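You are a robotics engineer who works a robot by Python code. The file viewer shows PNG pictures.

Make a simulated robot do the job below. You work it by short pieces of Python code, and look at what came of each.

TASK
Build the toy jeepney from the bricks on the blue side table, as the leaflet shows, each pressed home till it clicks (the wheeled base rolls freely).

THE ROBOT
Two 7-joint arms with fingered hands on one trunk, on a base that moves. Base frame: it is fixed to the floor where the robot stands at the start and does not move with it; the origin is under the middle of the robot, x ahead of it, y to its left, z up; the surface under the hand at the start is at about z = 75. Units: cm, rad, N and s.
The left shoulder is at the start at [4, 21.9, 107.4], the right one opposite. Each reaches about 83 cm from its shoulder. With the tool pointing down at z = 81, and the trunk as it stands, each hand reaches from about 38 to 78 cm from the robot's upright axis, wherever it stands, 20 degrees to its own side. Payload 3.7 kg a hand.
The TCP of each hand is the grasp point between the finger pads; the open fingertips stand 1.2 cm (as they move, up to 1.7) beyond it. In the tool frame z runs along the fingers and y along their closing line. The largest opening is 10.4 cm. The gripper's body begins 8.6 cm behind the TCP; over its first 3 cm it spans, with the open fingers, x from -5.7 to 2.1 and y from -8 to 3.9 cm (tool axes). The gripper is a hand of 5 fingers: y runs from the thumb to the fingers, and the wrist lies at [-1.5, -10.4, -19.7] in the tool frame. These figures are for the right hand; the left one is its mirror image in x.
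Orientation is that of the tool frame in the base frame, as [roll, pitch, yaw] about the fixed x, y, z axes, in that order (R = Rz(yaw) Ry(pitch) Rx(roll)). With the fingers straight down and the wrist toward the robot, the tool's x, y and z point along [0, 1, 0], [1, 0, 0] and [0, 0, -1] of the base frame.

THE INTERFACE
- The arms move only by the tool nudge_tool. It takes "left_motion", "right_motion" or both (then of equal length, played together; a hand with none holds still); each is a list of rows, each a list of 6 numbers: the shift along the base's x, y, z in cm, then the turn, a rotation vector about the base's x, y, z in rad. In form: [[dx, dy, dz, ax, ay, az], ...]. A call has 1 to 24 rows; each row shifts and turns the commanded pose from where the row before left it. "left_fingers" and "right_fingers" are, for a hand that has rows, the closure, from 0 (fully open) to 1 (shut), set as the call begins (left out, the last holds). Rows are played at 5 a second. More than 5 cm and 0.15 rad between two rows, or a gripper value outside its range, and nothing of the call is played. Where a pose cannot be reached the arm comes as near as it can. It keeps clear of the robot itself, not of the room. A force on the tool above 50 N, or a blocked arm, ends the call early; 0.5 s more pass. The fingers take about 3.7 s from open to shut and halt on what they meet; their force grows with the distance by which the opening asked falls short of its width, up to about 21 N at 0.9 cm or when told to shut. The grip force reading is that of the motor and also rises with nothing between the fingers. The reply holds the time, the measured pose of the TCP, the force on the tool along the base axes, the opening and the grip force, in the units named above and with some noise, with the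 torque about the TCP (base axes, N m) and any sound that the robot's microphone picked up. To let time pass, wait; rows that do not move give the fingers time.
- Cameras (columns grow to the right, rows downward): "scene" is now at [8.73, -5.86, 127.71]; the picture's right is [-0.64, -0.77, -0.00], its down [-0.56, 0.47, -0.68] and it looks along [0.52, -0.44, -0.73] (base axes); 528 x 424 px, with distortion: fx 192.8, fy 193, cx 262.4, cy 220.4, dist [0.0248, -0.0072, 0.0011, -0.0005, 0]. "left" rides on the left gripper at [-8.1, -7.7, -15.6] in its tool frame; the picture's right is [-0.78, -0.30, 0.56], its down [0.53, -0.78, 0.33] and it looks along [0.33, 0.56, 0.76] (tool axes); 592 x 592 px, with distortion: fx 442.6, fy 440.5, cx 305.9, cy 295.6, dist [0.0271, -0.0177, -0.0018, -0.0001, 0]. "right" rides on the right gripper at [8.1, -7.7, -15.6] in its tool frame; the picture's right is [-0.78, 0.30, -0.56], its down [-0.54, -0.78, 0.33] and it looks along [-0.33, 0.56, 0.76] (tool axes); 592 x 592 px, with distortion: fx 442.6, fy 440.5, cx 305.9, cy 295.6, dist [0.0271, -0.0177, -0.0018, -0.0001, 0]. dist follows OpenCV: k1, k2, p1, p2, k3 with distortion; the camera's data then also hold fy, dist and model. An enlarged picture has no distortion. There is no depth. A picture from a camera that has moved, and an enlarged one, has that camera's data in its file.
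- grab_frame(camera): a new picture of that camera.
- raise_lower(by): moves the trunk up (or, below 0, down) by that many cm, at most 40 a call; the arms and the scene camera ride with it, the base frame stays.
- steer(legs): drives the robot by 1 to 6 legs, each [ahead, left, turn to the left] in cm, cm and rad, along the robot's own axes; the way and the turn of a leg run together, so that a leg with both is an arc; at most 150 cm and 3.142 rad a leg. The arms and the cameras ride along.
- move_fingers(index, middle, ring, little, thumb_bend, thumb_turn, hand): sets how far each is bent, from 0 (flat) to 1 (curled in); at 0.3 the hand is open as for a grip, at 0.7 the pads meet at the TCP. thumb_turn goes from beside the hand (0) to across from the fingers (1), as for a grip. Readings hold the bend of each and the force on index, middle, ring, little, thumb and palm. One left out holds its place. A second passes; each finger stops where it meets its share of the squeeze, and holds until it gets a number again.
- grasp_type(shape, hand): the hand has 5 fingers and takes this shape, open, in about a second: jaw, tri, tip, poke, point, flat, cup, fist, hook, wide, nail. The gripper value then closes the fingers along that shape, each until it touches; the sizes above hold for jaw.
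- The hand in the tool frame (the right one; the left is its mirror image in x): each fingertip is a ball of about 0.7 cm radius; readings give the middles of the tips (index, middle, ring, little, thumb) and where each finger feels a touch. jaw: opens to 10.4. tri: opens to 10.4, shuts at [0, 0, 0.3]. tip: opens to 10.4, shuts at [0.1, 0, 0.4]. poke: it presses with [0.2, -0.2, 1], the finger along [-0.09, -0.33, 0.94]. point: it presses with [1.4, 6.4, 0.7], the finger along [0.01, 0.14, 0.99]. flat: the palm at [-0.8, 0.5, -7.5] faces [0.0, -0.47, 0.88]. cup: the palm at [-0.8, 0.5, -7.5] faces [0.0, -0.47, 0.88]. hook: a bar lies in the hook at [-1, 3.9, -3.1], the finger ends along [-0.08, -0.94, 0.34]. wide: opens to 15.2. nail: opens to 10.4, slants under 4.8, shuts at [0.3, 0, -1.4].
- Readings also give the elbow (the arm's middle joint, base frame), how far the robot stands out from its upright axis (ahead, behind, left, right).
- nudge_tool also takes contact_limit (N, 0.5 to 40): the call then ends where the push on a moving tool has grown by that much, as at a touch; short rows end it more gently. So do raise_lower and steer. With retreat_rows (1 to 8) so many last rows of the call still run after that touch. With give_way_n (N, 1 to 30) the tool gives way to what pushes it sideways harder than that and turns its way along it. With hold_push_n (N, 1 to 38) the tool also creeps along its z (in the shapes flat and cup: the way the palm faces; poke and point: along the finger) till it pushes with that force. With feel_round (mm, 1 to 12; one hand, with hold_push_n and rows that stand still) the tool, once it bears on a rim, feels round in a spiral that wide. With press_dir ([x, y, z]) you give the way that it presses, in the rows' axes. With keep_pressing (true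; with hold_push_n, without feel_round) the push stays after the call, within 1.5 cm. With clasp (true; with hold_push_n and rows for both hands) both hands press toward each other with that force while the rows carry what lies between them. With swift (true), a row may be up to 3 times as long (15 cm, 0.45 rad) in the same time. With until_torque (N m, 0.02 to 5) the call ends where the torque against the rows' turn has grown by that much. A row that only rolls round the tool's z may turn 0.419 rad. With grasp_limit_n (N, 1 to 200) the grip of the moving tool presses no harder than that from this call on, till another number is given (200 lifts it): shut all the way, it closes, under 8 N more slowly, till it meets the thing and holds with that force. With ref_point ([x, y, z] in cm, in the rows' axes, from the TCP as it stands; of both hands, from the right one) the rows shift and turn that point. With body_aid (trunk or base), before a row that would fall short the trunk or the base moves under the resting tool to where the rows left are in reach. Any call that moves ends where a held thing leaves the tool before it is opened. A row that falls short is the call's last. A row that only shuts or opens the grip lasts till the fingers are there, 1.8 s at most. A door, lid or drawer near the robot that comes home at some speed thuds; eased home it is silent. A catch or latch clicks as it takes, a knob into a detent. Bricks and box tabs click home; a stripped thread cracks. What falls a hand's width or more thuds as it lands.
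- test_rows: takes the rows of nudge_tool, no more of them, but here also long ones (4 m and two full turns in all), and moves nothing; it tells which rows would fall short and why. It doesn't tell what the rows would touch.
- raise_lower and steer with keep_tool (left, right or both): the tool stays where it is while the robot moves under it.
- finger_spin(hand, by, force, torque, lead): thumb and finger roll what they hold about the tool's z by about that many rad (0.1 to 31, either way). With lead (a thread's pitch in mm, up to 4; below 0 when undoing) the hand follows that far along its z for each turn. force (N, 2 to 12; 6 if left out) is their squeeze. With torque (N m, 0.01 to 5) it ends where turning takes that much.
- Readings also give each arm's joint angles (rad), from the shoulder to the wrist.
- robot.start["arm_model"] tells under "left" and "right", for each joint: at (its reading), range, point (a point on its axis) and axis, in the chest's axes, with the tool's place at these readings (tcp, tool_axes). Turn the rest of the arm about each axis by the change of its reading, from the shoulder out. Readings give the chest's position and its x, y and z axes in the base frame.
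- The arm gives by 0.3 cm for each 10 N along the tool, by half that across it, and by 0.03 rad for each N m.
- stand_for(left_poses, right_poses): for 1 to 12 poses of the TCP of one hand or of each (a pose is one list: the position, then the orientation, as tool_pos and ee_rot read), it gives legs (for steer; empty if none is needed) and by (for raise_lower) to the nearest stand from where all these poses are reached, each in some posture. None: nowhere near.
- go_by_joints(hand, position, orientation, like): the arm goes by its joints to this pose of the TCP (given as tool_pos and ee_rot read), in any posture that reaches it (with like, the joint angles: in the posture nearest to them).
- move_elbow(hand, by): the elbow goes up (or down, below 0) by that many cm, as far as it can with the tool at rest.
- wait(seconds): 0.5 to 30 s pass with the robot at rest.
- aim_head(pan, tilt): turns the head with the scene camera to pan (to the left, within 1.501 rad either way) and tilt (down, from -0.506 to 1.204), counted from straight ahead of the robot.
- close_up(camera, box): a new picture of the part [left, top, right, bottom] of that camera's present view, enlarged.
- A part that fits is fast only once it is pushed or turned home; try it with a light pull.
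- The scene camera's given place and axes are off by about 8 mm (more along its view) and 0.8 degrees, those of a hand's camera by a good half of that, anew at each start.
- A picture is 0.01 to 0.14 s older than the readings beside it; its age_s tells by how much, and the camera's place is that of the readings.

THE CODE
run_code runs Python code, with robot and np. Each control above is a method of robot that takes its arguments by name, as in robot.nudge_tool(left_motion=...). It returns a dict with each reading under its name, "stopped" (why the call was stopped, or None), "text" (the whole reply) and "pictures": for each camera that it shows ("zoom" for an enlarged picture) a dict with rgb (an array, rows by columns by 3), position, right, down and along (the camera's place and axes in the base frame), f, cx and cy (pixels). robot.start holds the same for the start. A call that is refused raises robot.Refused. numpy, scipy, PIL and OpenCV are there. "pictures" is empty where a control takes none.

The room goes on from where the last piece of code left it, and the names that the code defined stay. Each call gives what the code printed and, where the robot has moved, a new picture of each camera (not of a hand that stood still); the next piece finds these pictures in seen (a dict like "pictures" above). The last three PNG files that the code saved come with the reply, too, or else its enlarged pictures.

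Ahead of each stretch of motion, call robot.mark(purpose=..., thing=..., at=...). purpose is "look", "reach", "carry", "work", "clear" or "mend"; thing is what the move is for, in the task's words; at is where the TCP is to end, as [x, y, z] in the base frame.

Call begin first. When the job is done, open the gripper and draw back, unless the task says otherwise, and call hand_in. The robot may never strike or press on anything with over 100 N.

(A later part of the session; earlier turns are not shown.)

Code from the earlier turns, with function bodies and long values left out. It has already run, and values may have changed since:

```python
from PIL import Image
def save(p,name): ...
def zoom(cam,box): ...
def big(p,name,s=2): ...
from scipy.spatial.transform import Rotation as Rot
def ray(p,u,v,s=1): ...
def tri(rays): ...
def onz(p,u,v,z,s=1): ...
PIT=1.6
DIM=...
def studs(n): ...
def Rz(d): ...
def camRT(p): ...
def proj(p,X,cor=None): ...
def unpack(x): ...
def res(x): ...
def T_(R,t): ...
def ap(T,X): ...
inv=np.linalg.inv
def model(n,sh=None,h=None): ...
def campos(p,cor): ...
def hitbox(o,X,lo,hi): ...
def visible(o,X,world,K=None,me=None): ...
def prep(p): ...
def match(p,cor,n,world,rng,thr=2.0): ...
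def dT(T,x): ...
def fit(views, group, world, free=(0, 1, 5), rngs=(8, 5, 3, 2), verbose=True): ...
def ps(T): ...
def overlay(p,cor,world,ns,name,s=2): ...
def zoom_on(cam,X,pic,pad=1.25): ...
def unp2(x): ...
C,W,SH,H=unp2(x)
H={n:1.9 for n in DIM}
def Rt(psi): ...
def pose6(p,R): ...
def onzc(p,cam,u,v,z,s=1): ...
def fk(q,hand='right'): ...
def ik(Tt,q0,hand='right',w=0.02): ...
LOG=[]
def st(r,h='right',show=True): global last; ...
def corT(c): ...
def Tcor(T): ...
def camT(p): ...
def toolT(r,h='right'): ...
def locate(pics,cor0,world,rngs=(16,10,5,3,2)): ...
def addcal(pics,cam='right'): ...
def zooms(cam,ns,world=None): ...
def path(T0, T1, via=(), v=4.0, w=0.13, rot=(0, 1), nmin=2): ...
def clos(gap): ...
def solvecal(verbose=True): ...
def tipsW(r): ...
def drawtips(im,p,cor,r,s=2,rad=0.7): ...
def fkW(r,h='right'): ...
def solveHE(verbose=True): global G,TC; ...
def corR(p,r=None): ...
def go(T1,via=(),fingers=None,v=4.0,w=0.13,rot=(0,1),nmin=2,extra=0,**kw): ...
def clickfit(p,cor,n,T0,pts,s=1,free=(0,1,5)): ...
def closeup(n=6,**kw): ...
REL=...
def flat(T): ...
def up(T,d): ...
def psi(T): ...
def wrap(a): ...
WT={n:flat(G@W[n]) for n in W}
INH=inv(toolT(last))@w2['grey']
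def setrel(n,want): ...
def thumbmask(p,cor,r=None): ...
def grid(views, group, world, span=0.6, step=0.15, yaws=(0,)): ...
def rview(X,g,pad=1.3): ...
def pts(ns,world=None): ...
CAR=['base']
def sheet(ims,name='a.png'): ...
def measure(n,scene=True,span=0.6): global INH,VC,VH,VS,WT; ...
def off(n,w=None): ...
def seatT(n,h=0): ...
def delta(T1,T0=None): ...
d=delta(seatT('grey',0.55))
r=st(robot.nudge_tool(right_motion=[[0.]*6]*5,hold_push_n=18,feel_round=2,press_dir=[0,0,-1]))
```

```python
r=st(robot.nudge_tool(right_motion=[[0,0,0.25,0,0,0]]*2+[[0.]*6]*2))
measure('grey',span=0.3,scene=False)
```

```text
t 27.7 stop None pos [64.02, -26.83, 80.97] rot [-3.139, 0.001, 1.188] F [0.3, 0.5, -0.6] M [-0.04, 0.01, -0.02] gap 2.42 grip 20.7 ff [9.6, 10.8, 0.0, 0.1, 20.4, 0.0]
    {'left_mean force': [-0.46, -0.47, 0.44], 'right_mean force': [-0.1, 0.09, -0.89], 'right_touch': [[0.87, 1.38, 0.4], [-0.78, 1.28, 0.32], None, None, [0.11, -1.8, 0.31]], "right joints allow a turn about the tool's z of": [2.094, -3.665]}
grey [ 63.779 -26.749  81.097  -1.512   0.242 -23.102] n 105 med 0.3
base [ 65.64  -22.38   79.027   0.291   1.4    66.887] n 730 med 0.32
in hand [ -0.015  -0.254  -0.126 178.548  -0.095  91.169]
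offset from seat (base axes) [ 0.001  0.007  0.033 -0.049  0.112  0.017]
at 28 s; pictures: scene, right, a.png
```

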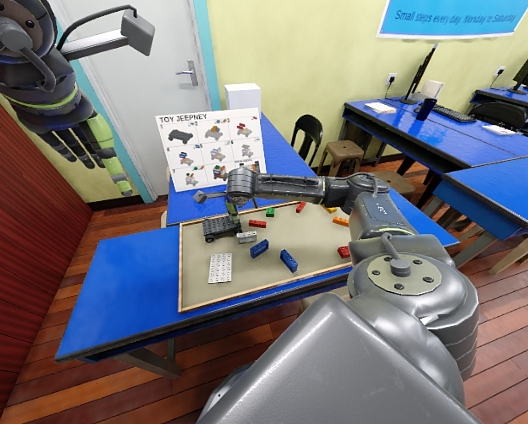

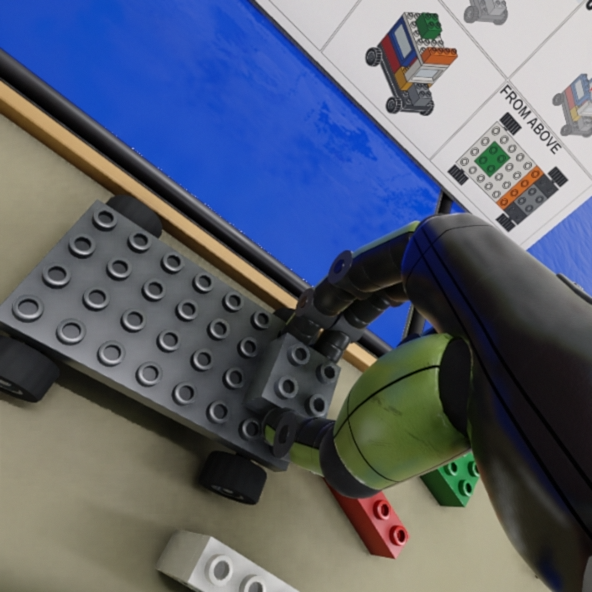

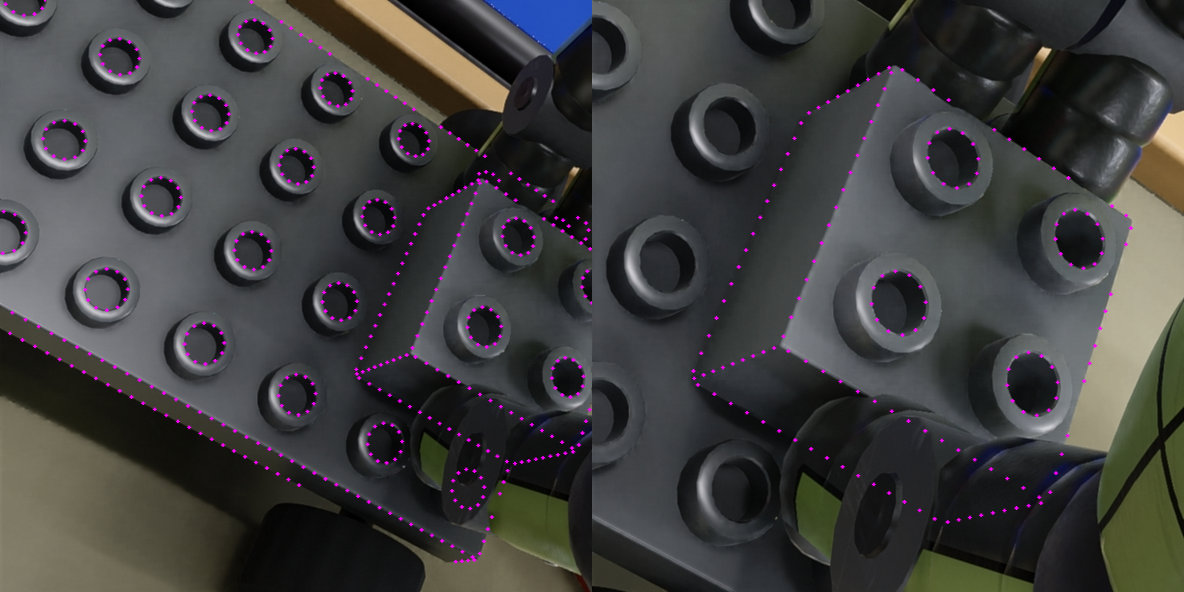

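```python
ZB=78.86
def placed(n):
    CAR.append(n); B=flat(WT['base']); B[2,3]=ZB; WT['base']=B
    for k in CAR[1:]: WT[k]=B@REL[k]
def release(n,gap):
    robot.mark(purpose='clear',thing=NAME[n],at=up(toolT(last),3)[:3,3].tolist())
    r=st(robot.nudge_tool(right_motion=[[0.]*6],right_fingers=clos(gap))); placed(n); return r
NAME={'grey':'grey brick','yellow':'yellow brick','redA':'first long red brick','redB':'second long red brick','blueA':'first blue window','blueB':'second blue window','white':'white windscreen','roof':'white roof plate','green':'green brick','orange':'orange brick'}
def look(n,span=0.6):
    global WT,VH
    g=robot.grab_frame(camera='right')['pictures']['right']; VH=[rview(pts([n]),g)]
    WT=grid(VH,[n],WT,span); WT=fit(VH,[n],WT,free=(0,1,2,5),rngs=(12,8,4,2)); sheet([overlay(*VH[0],WT,[n],None,1)])
def reach(n,ps_,gap,h=3.0,lift=9,rot=(.15,.9)):
    Th=T_(Rt(ps_),WT[n][:3,3]+[0,0,h]); via=[toolT(last)[:3,3]+[0,0,lift]]*2+[Th[:3,3]+[0,0,8]]
    t=robot.test_rows(right_motion=path(toolT(last),Th,via,rot=rot))['text']
    if not t.startswith('every'): print(t); return
    robot.mark(purpose='reach',thing=NAME[n],at=WT[n][:3,3].tolist())
    go(Th,via,rot=rot,fingers=clos(gap)); look(n)
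r=st(robot.nudge_tool(right_motion=[[0,0,-0.17,0,0,0]]*2))
release('grey',4.6)
reach('yellow',ps(WT['yellow'])[5],7.8)
```

```text
t 28.4 stop None pos [63.98, -26.9, 80.75] rot [-3.141, -0.001, 1.188] F [0.8, 0.1, -0.5] M [-0.04, -0.03, 0.02] gap 2.42 grip 21.5 ff [9.8, 10.7, 0.0, 0.0, 20.3, 0.0]
    {'right_touch': [[0.88, 1.41, 0.35], [-0.84, 1.32, 0.41], None, None, [0.07, -1.86, 0.3]], "right joints allow a turn about the tool's z of": [2.094, -3.665]}
t 29.7 stop None pos [63.98, -26.91, 80.7] rot [-3.139, 0.001, 1.188] F [0.8, 0.1, -0.5] M [0.0, 0.04, -0.02] gap 4.69 grip 0.0 ff [0.0, 0.0, 0.0, 0.0, 0.1, 0.1]
    {'left_mean force': [-0.09, -0.18, 0.11], 'right_mean force': [0.28, -0.07, 0.44], "right joints allow a turn about the tool's z of": [2.094, -3.665]}
t 33.0 stop None pos [48.08, -60.99, 80.51] rot [-3.14, -0.003, 1.34] F [0.1, -0.3, 0.9] M [-0.03, 0.01, 0.03] gap 7.75 grip 0.1 ff [0.1, 0.0, 0.0, 0.1, 0.0, 0.0]
    {"right joints allow a turn about the tool's z of": [0.0, -1.571]}
   rows 14 err [-0.084 -0.002 -0.013] [ 0.003  0.001 -0.003] q [0.967, 1.836, -1.374, 1.566, 1.806, -0.543, -0.106]
yellow [ 48.108 -61.119  77.457   0.      0.    -12.937] n 252 med 0.21
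at 33 s; pictures: scene, right, a.png
```

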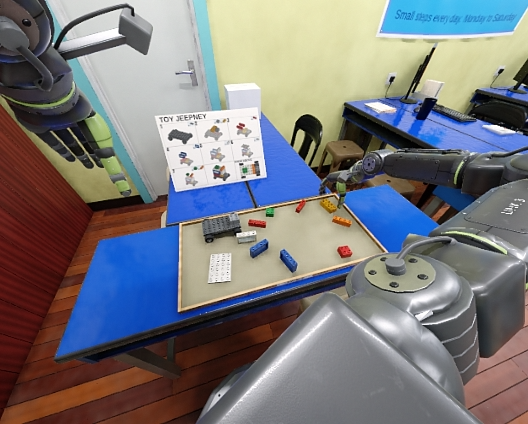

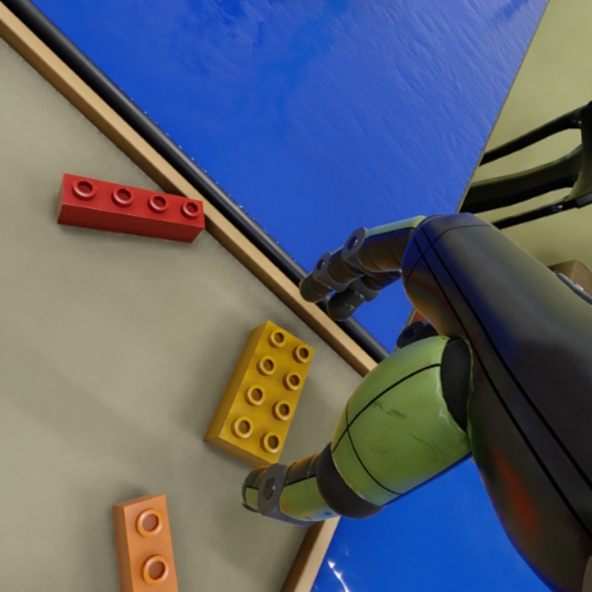

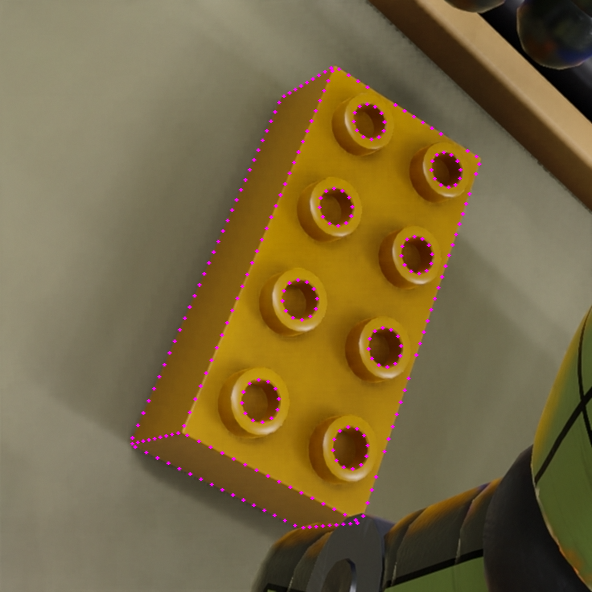

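```python
def grasp(n,depth=0.25,offy=0.0,offx=0.0,lim=4):
    global WT,INH,VH
    a=ps(WT[n])[5]; cur=psi(toolT(last)); a=cur+((a-cur+45)%90-45); R=Rt(a)
    Tg=T_(R,WT[n][:3,3]+R@[offx,offy,depth])
    r=go(Tg,via=[Tg[:3,3]+[0,0,2.2]],v=1.0,rot=(0,.5),contact_limit=lim)
    if r['stopped'] is None and np.linalg.norm(r['right_contact_force'])<3:
        closeup()
    held(n)
def held(n):
    global WT,INH,VH
    g=robot.grab_frame(camera='right')['pictures']['right']; VH=[rview(pts([n]),g)]
    WT=grid(VH,[n],WT,0.6,yaws=(-3,0,3)); WT=fit(VH,[n],WT,free=(0,1,2,5),rngs=(12,8),verbose=False); WT=fit(VH,[n],WT,free=range(6),rngs=(10,6,3,2))
    INH=inv(toolT(last))@WT[n]; print('in hand',ps(INH)); sheet([overlay(*VH[0],WT,[n],None,1)])
grasp('yellow',0.3)
```

```text
t 35.0 stop None pos [48.13, -61.13, 77.12] rot [3.138, 0.007, 1.349] F [-0.4, 0.2, -0.3] M [-0.02, -0.01, 0.0] gap 7.74 grip 0.0 ff [0.0, 0.3, 0.0, 0.0, 0.0, 0.0]
    {'right_touch': [None, [-1.02, 5.54, 0.32], None, None, None], "right joints allow a turn about the tool's z of": [0.0, 0.0]}
   rows 6 err [ 0.022 -0.011 -0.037] [-0.008 -0.002  0.004] q [0.942, 1.791, -1.45, 1.531, 1.824, -0.438, -0.141]
t 36.7 stop None pos [48.11, -61.06, 77.05] rot [3.139, 0.007, 1.349] F [-0.2, -0.3, 0.8] M [0.0, -0.01, -0.03] gap 5.55 grip 20.5 ff [10.1, 10.5, 0.1, 0.0, 20.6, 0.1]
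    {'left_mean force': [0.29, -0.08, 0.04], 'right_mean force': [-0.05, 0.2, 0.42], 'right_touch': [[0.95, 3.34, 0.38], [-0.85, 3.27, 0.39], None, None, [-0.06, -3.02, 0.22]], "right joints allow a turn about the tool's z of": [0.0, 0.0]}
   tips [[0.9, 3.69, 0.42], [-0.8, 3.73, 0.35], [-2.51, -0.69, -6.04], [-3.59, -0.76, -6.57], [0.03, -3.6, 0.29]] [[0.95, 3.34, 0.38], [-0.85, 3.27, 0.39], None, None, [-0.06, -3.02, 0.22]]
yellow [ 48.171 -61.005  77.631  -0.223  -0.351 -12.75 ] n 187 med 0.18
in hand [   0.062    0.049   -0.581 -179.822    0.202   90.044]
at 37 s; pictures: scene, right, a.png
```

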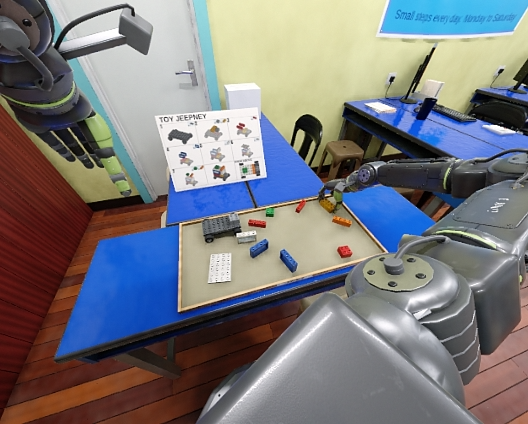

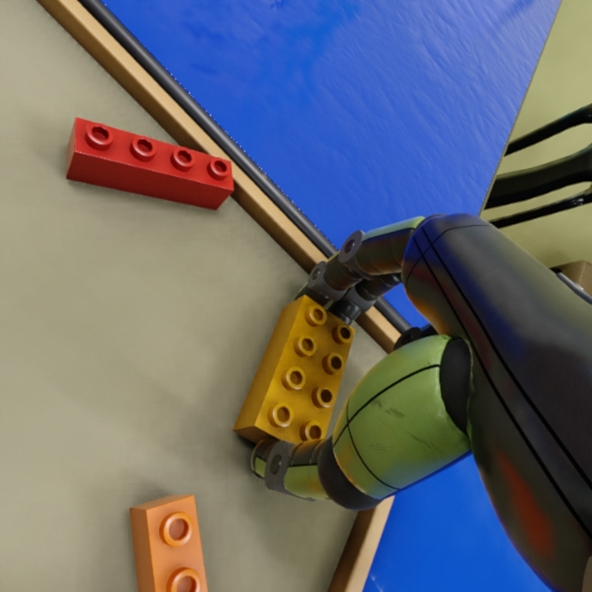

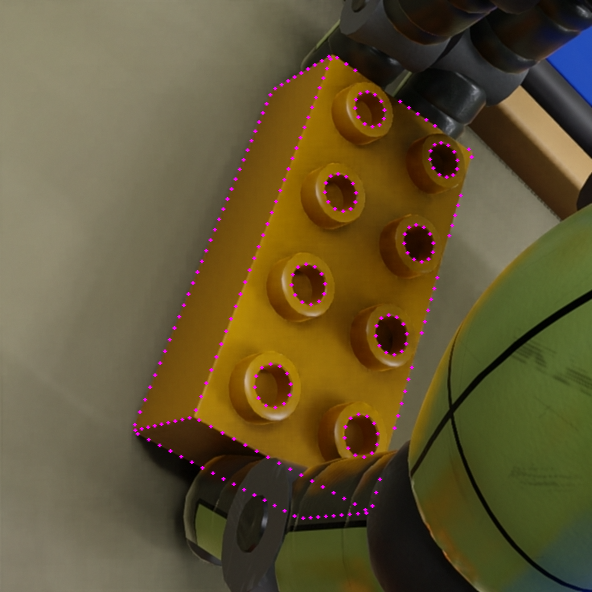

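```python
def seatT(n,h=0,dx=0,dy=0): return up(WT['base']@T_(np.eye(3),[dx,dy,0])@REL[n],h)@inv(INH)
def carry(n,want,h=3.2,dx=0.3,dy=0,lift=9,over=6,rot=(.15,.92)):
    Tp=setrel(n,want); Th=seatT(n,h,dx,dy); via=[toolT(last)[:3,3]+[0,0,lift]]*2+[Th[:3,3]+[0,0,over]]
    t=robot.test_rows(right_motion=path(toolT(last),Th,via,rot=rot))['text']
    if not t.startswith('every'): print(t); return
    robot.mark(purpose='carry',thing=NAME[n],at=Tp[:3,3].tolist())
    go(Th,via,rot=rot); measure(n)
carry('yellow',-22.4)
```

```text
t 40.2 stop None pos [65.28, -23.59, 83.56] rot [-3.135, -0.002, 1.166] F [-0.6, 0.1, -0.2] M [0.02, -0.01, 0.0] gap 5.42 grip 21.2 ff [10.4, 10.4, 0.1, 0.1, 20.8, 0.1]
    {'right_touch': [[0.84, 3.31, 0.46], [-0.91, 3.29, 0.41], None, None, [0.0, -3.09, 0.28]], "right joints allow a turn about the tool's z of": [2.269, -3.665]}
   rows 15 err [0.222 0.025 0.161] [ 0.006  0.001 -0.002] q [1.114, 0.908, -1.114, 1.932, 0.717, -1.578, 1.285]
yellow [ 65.362 -23.567  84.176   0.843   0.506 -23.622] n 185 med 0.25
base [ 65.689 -22.322  78.864   0.05   -0.376  67.116] n 549 med 0.35
in hand [   0.055    0.062   -0.616 -179.268   -0.127   90.43 ]
offset from seat (base axes) [ 0.36  -0.178  3.4    0.447 -0.471 -0.744]
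  by head camera [ 0.367 -0.202  3.4    0.447 -0.471 -0.772]
at 40 s; pictures: scene, right, a.png
```

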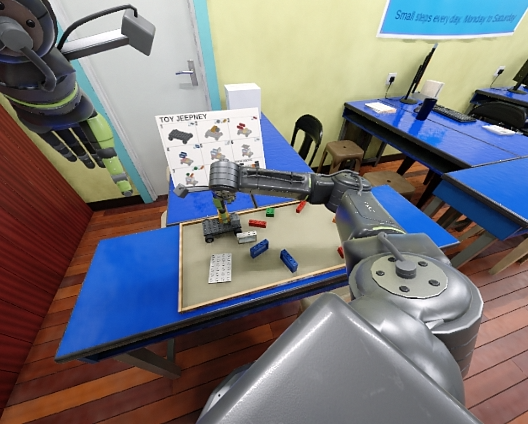

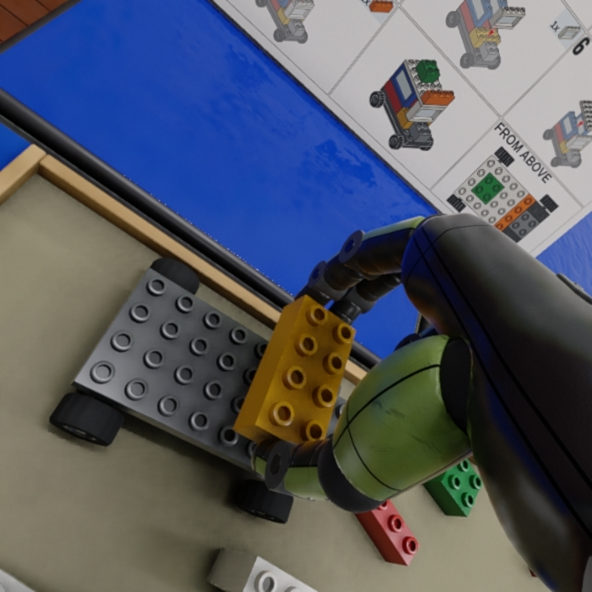

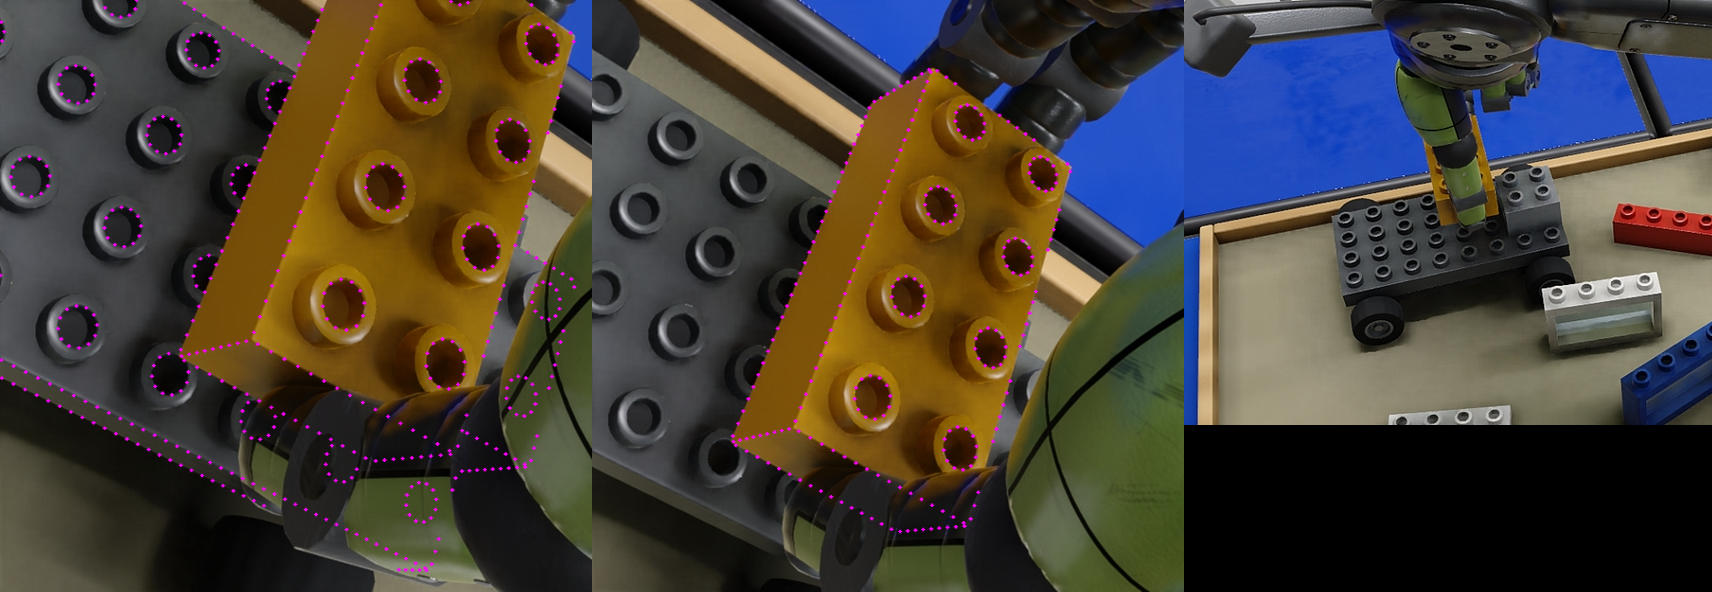

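```python
def lower(n,h=0.7,dx=0,dy=0,vdx=None,vdy=None):
    T1=seatT(n,h,dx,dy); hv=(off(n)[2]+h)/2
    go(T1,via=[seatT(n,hv+0.5,dx if vdx is None else vdx,dy if vdy is None else vdy)[:3,3],seatT(n,hv-0.5,dx if vdx is None else vdx,dy if vdy is None else vdy)[:3,3]],v=0.8,rot=(0,.6),contact_limit=3); measure(n,span=0.3,scene=False)
lower('yellow',0.7,dx=0.1,vdx=0.35)
```

```text
t 41.9 stop None pos [64.8, -23.71, 80.64] rot [3.135, 0.009, 1.175] F [-1.1, -0.2, -0.2] M [0.01, -0.01, 0.02] gap 5.42 grip 21.1 ff [10.4, 10.5, 0.1, 0.1, 20.8, 0.0]
    {'right_touch': [[0.87, 3.23, 0.39], [-0.83, 3.29, 0.47], None, None, [0.06, -3.07, 0.26]], "right joints allow a turn about the tool's z of": [1.92, -3.84]}
   rows 6 err [-0.224  0.037 -0.219] [-0.005 -0.004 -0.004] q [1.052, 0.915, -1.14, 1.936, 0.651, -1.525, 1.304]
yellow [ 64.877 -23.675  81.258   0.204  -0.264 -23.121] n 186 med 0.14
base [ 65.561 -22.269  78.765  -0.24   -0.337  67.054] n 472 med 0.28
in hand [   0.057    0.062   -0.618 -179.283   -0.118   90.446]
offset from seat (base axes) [ 0.054  0.071  0.582 -0.025  0.133 -0.174]
at 42 s; pictures: scene, right, a.png
```

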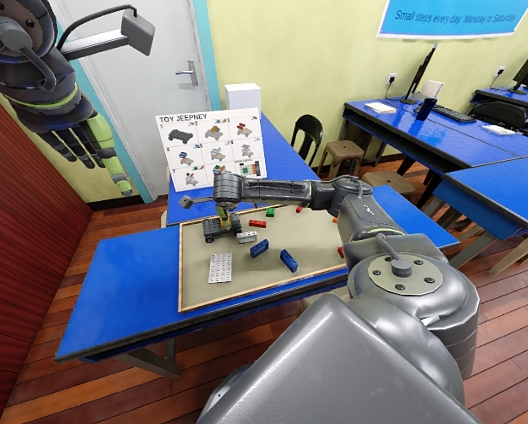

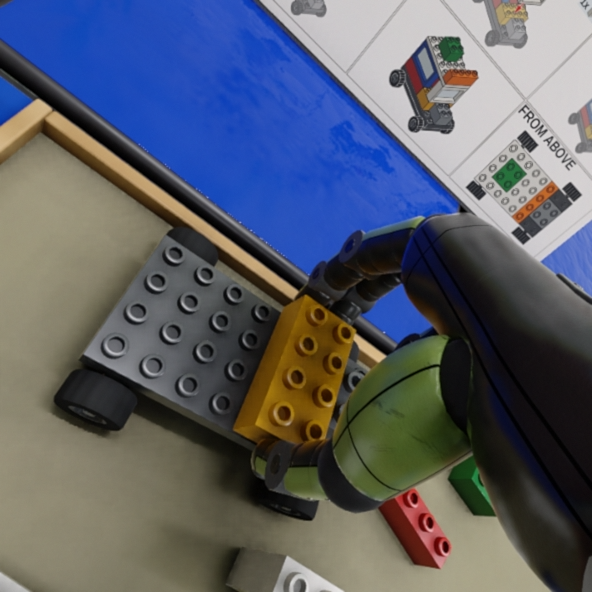

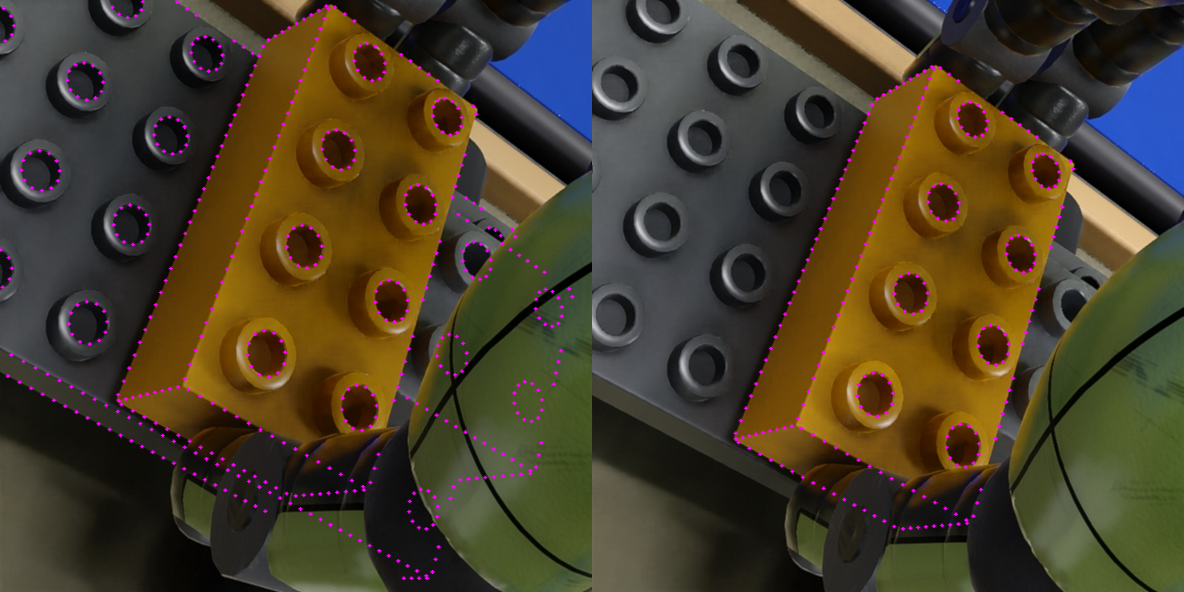

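```python
def st(r,h='right',show=True):
    global last
    last=r; LOG.append({k:v for k,v in r.items() if k!='pictures'})
    print('t',r['clock'],'stop',r['stopped'],'pos',r[h+'_tool_pos'],'F',r.get(h+'_mean force',r[h+'_contact_force']),'M',r[h+'_moment'],'gap',r[h+'_finger_gap'],'ff',r[h+'_finger forces'],{k:v for k,v in r.items() if k not in robot.start and not any(s in k for s in('mean force','_touch','joints allow','stopped in'))})
    return r
def press(n,f=25,fr=2):
    robot.mark(purpose='work',thing=NAME[n],at=seatT(n)[:3,3].tolist())
    r=st(robot.nudge_tool(right_motion=[[0.]*6]*5,hold_push_n=f,feel_round=fr,press_dir=[0,0,-1])); measure(n,span=0.75,scene=False)
press('yellow')
```

```text
t 58.9 stop None pos [64.92, -23.65, 80.52] F [-0.28, 0.14, 4.94] M [-0.05, -0.02, 0.02] gap 5.31 ff [10.6, 11.5, 0.0, 0.0, 19.5, 0.0] {'the right tool went since the first touch': [-0.07, 0.03, -0.1]}
yellow [ 64.993 -23.646  81.208   0.465  -0.09  -23.442] n 186 med 0.17
base [ 65.651 -22.173  78.939  -0.249  -0.42   66.65 ] n 467 med 0.31
in hand [   0.028    0.073   -0.687 -179.201   -0.522   90.88 ]
offset from seat (base axes) [ 0.004  0.01   0.361  0.158 -0.044 -0.092]
at 59 s; pictures: scene, a.png
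```

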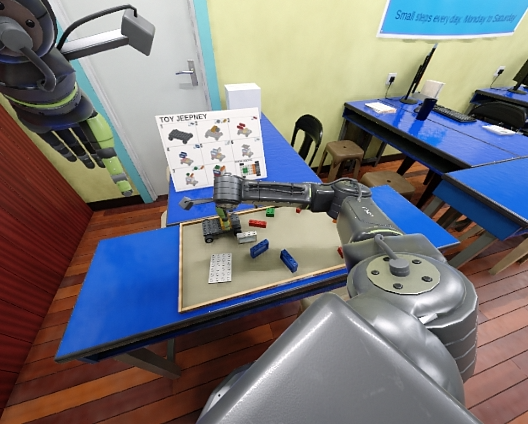

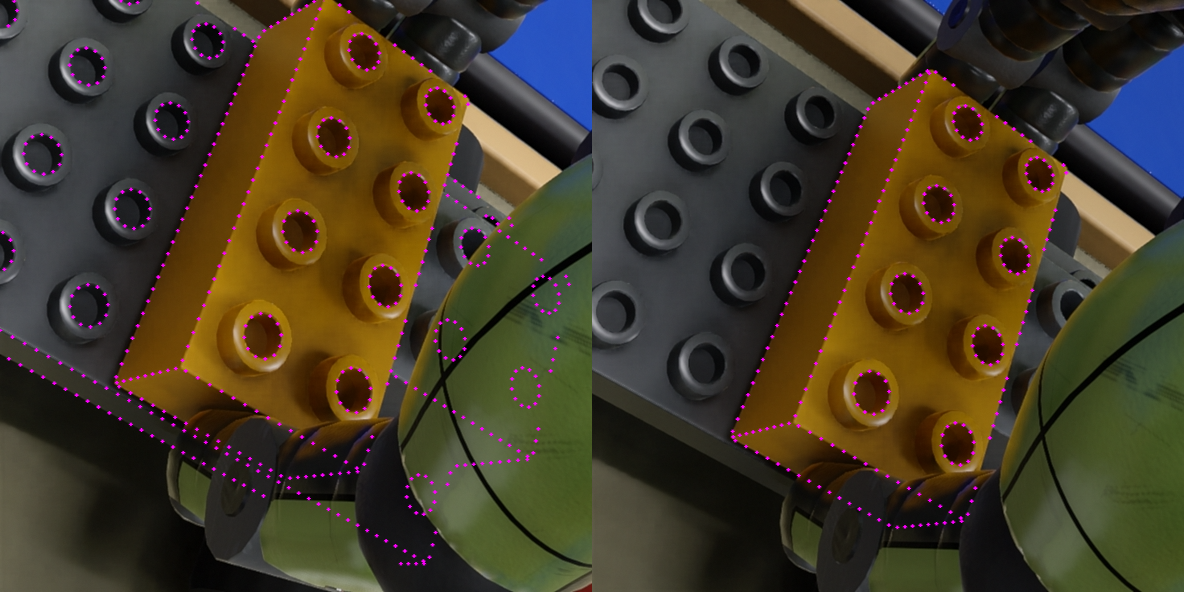

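```python
def push(n,f=25,rows=8,first=None):
    robot.mark(purpose='work',thing=NAME[n],at=seatT(n)[:3,3].tolist())
    r=st(robot.nudge_tool(right_motion=([list(map(float,first))] if first is not None else [])+[[0.]*6]*rows,hold_push_n=f,press_dir=[0,0,-1])); measure(n,span=0.75,scene=False)
push('yellow',25)
```

```text
t 60.8 stop None pos [64.91, -23.55, 79.99] F [-0.35, 0.16, 18.0] M [-0.02, 0.12, -0.04] gap 5.31 ff [9.9, 11.7, 0.1, 0.0, 22.2, 0.1] {'heard': 'click'}
yellow [ 64.931 -23.529  80.843   0.179  -0.312 -23.558] n 153 med 0.21
base [ 65.591 -22.064  78.9    -0.27   -0.394  66.487] n 446 med 0.35
in hand [   0.029    0.029   -0.853 -179.955   -0.923   90.88 ]
offset from seat (base axes) [ 0.007  0.012  0.034 -0.042  0.215 -0.043]
at 61 s; pictures: scene, right, a.png
```

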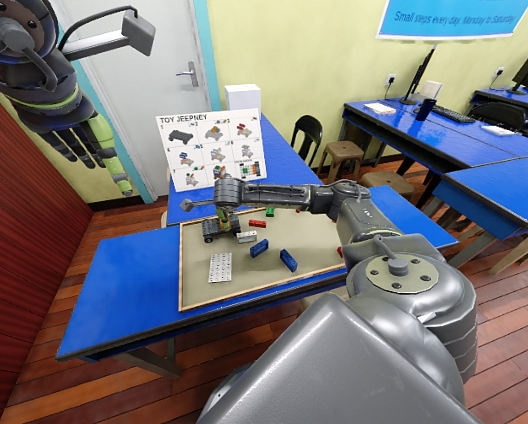

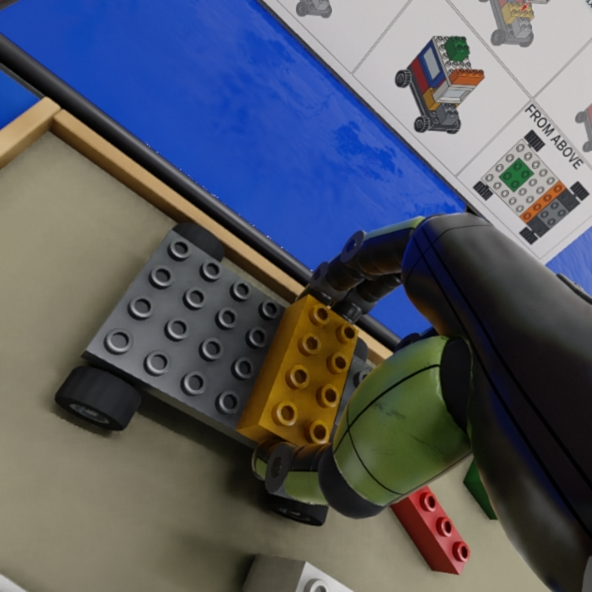

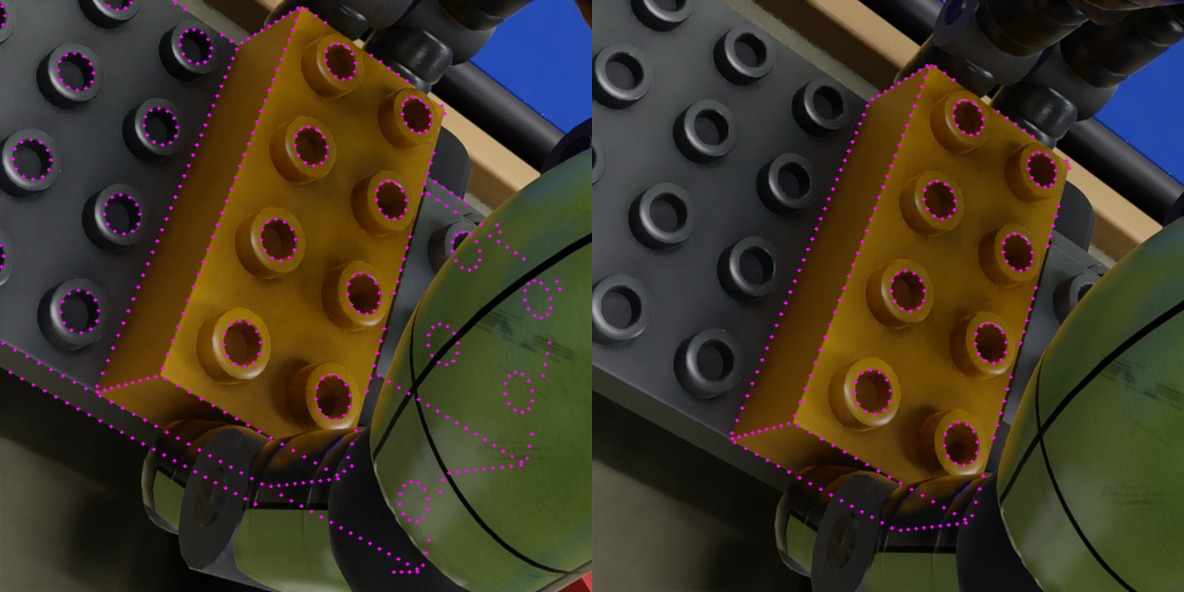

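```python
def handballs(gap):
    y=gap/2+0.72; tp=np.array([0,-y,.38])
    chs=[[(tp,.8),(tp+[0,-.5,-1.3],1.0),(np.array([0,-.55*y-2.0,-3.0]),1.0),(np.array([0,-.35*y-2.5,-4.8]),1.6)]]
    for x in(-.9,.9):
        chs.append([(np.array([x,y,.4]),.8),(np.array([x,.85*y+1.2,-1.0]),.9),(np.array([x,.62*y+2.7,-3.0]),1.0),(np.array([x,3.2,-7.]),1.2)])
    chs.append([(np.array([-2.5,-.7,-5.5]),.8),(np.array([-2.7,2.8,-4.8]),1.0)]); chs.append([(np.array([-3.6,-.7,-6.]),.8),(np.array([-4.4,2.4,-5.5]),1.0)])
    return [(a+(b-a)*t,ra+(rb-ra)*t) for ch in chs for (a,ra),(b,rb) in zip(ch,ch[1:]) for t in np.linspace(0,1,5)]
def clearance(Tt,gap,skip=()):
    out={}
    for n,T in WT.items():
        if n in skip: continue
        a,b=np.array(DIM[n])*PIT/2; lo=np.array([-a,-b,-H[n]]);hi=np.array([a,b,.1])
        if n=='base': lo=np.array([-a,-4.8,-3.2]);hi=np.array([a,4.8,0])
        d=min(np.linalg.norm((X:=ap(inv(T)@Tt,c))-np.clip(X,lo,hi))-r for c,r in handballs(gap))
        if d<2.5: out[n]=round(float(d),2)
    return out
for n,a,gp in [('redA',-51.2,3.2),('redB',17.3,3.2),('blueA',-2,3.2),('blueB',82,3.2),('white',-29.5,3.2)]:
    print(n,clearance(T_(Rt(a),WT[n][:3,3]-[0,0,.1]),gp,[n]))
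print(last['right_contact_force'])
release('yellow',7.6)
reach('redA',ps(WT['redA'])[5]-90,7.6 if False else 3.3,lift=8) if False else None
Image.new('RGB',(8,8)).save('a.png')
```

```text
redA {'white': 1.74, 'green': 1.51}
redB {}
blueA {'white': 0.51}
blueB {}
white {'base': -0.29, 'grey': 1.21, 'blueA': 1.94}
[-0.2, -0.3, 24.1]
t 63.1 stop None pos [65.11, -23.47, 79.95] F [0.54, -0.24, 0.3] M [0.03, -0.03, 0.03] gap 7.69 ff [0.0, 0.1, 0.0, 0.1, 0.1, 0.0] {}
at 63 s; pictures: scene, right, a.png
```

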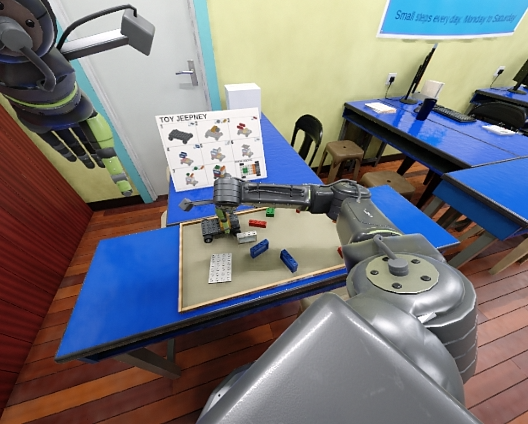

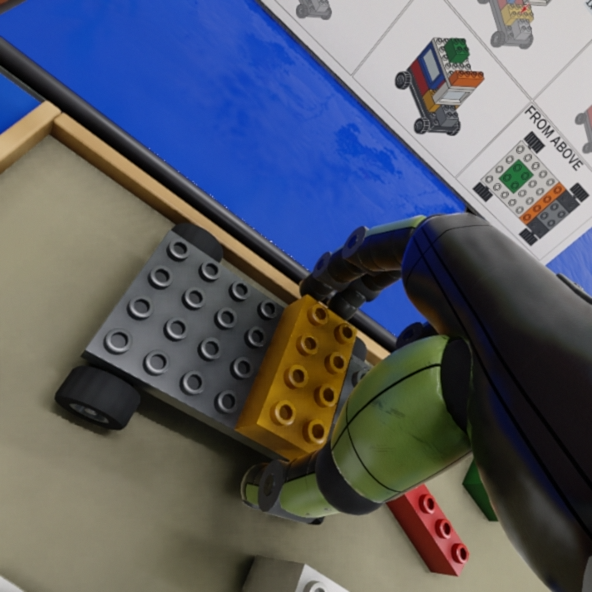

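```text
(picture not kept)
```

```python
def clear(dz=3.2): return go(up(toolT(last),dz),v=1.6)
def reach(n,ps_,gap,h=3.0,lift=9,over=8,rot=(.15,.9),offx=0):
    R=Rt(ps_); Th=T_(R,WT[n][:3,3]+[0,0,h]+R[:,0]*offx); via=[toolT(last)[:3,3]+[0,0,lift]]*2+[Th[:3,3]+[0,0,over]]
    t=robot.test_rows(right_motion=path(toolT(last),Th,via,rot=rot))['text']
    if not t.startswith('every'): print(t); return
    robot.mark(purpose='reach',thing=NAME[n],at=WT[n][:3,3].tolist())
    go(Th,via,rot=rot,fingers=clos(gap)); look(n)
clear(3.6)
reach('redA',ps(WT['redA'])[5]-90,3.3,lift=2,over=5,rot=(.05,.9))
```

```text
t 64.9 stop None pos [64.67, -23.5, 81.99] F [0.0, -1.0, -0.3] M [0.0, -0.01, -0.03] gap 7.78 ff [0.0, 0.1, 0.0, 0.0, 0.0, 0.0] {}
   rows 4 err [-0.44 -0.03 -1.56] [0.    0.016 0.002] q [1.035, 0.902, -1.079, 1.953, 0.656, -1.569, 1.281]
t 67.2 stop None pos [58.99, -33.15, 80.44] F [0.2, -0.6, -0.5] M [0.03, 0.0, 0.03] gap 3.43 ff [0.1, 0.0, 0.1, 0.0, 0.1, 0.0] {}
   rows 7 err [-0.099  0.106 -0.167] [0.001 0.01  0.004] q [0.927, 1.098, -1.03, 2.037, 0.66, -1.742, 1.651]
redA [ 58.988 -33.212  77.493   0.      0.     38.574] n 146 med 0.41
at 67 s; pictures: scene, right, a.png
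```

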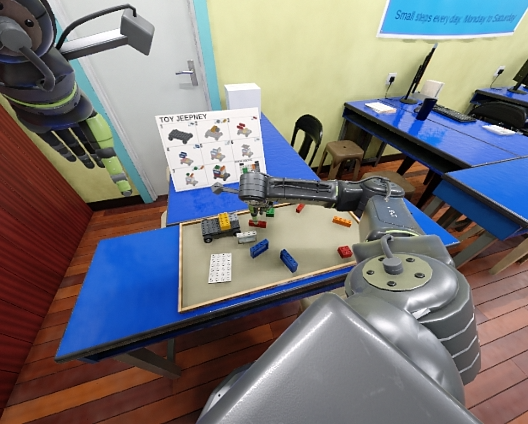

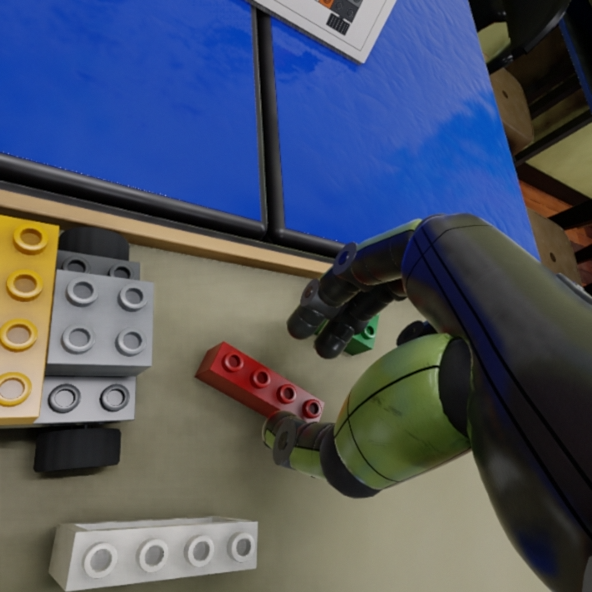

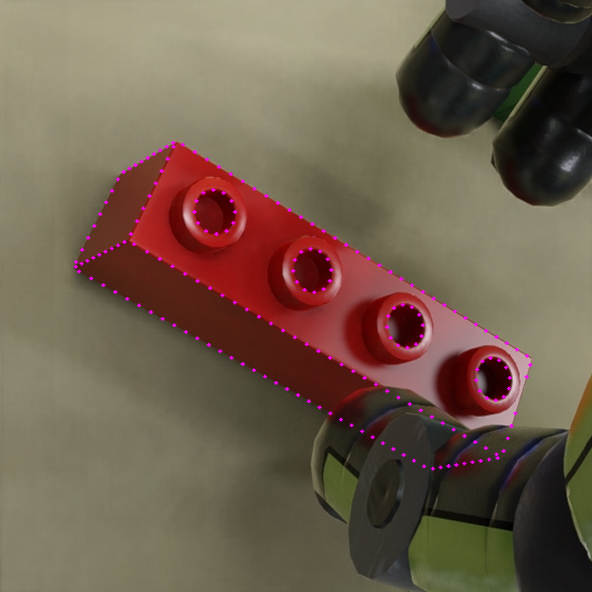

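```python
def scenecar(ref=('white','blueA','roof'),span=0.9):
    global WT
    gs=robot.grab_frame(camera='scene')['pictures']['scene']; p=zoom_on('scene',pts(CAR),gs,1.3)
    cor=Tcor(inv(camT(p))@G@camT(p)@corT(C['scene'])); VS=[(p,cor)]
    w=grid(VS,CAR,WT,span,0.15,yaws=(-2,0,2)); w=fit(VS,CAR,w,rngs=(4,3,2)); print('  was',ps(WT['base'])); return w,overlay(p,cor,w,CAR,None,1)
w,im=scenecar()
grasp('redA',0.05)
sheet([overlay(*VH[0],WT,['redA'],None,1),im])
```

```text
base [ 65.968 -22.043  78.86    0.      0.     66.36 ] n 649 med 0.22
  was [ 65.591 -22.064  78.86    0.      0.     66.487]
t 69.0 stop None pos [59.05, -33.48, 77.51] F [0.0, 0.3, 0.1] M [0.0, 0.03, 0.0] gap 3.43 ff [0.1, 0.0, 0.1, 0.1, 0.0, 0.0] {}
   rows 6 err [ 0.062 -0.268  0.067] [ 0.001 -0.003 -0.002] q [0.869, 1.091, -1.052, 2.009, 0.599, -1.677, 1.688]
t 71.1 stop None pos [59.06, -33.5, 77.55] F [0.0, -0.06, 0.21] M [-0.01, 0.0, 0.01] gap 0.82 ff [9.3, 11.4, 0.1, 0.1, 20.3, 0.1] {}
   tips [[0.83, 1.1, 0.43], [-0.91, 1.1, 0.44], [-2.48, -0.63, -6.13], [-3.48, -0.73, -6.61], [-0.02, -1.4, 0.31]] [[0.77, 0.7, 0.3], [-0.95, 0.6, 0.4], None, None, [-0.01, -0.79, 0.3]]
redA [ 58.963 -33.372  77.582   2.881  -0.547  36.007] n 106 med 0.33
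in hand [   0.003   -0.161   -0.032 -177.092    0.374    2.439]
at 71 s; pictures: scene, right, a.png
```

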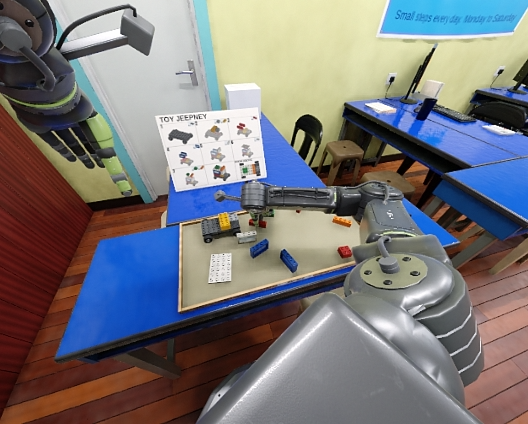

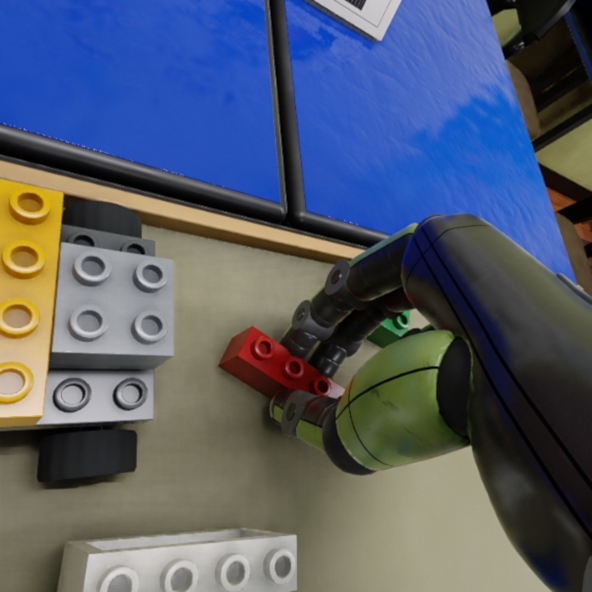

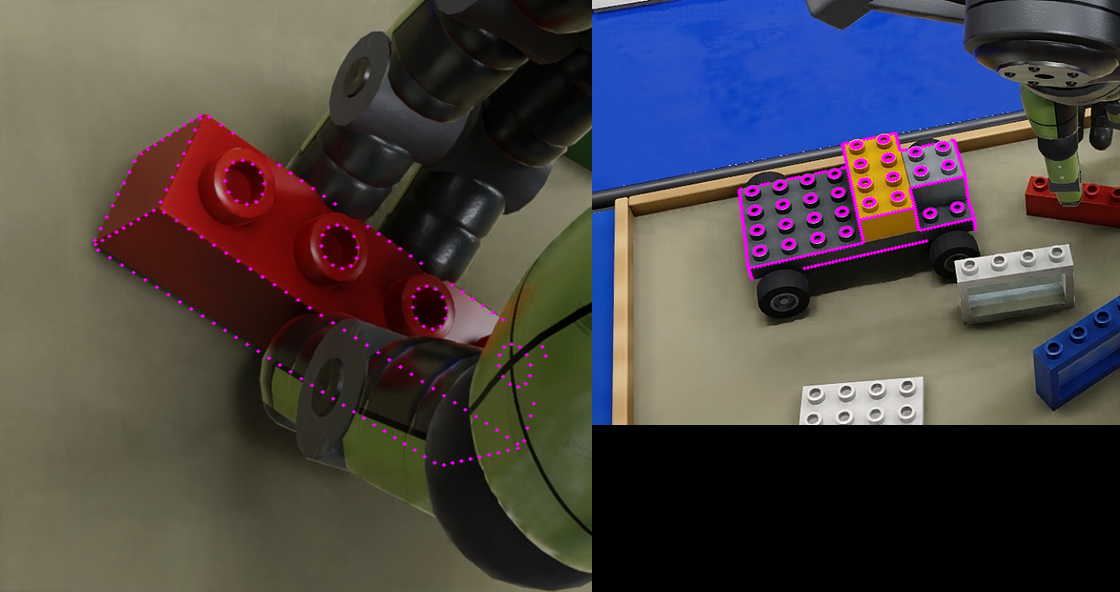

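```python
carry('redA',-23,h=3.2,dx=0.4,lift=9,over=4)
```

```text
t 73.4 stop None pos [69.21, -19.52, 83.88] F [0.3, -0.1, -0.4] M [0.02, 0.0, 0.04] gap 0.81 ff [9.2, 12.0, 0.0, 0.0, 21.2, 0.0] {}
   rows 9 err [-0.168  0.262 -0.077] [-0.002 -0.004 -0.001] q [1.115, 0.726, -1.098, 1.803, 0.593, -1.595, 1.237]
redA [ 69.059 -19.532  83.844  -2.032  -1.019  64.312] n 106 med 0.3
base [ 65.72  -22.043  78.841  -0.143  -0.214  66.551] n 712 med 0.3
in hand [  -0.065   -0.138    0.029 -178.872    1.282    4.635]
offset from seat (base axes) [ 0.452  0.324  3.064 -1.912 -0.762 -2.254]
  by head camera [ 0.48   0.279  3.064 -1.913 -0.762 -2.276]
at 73 s; pictures: scene, right, a.png
```

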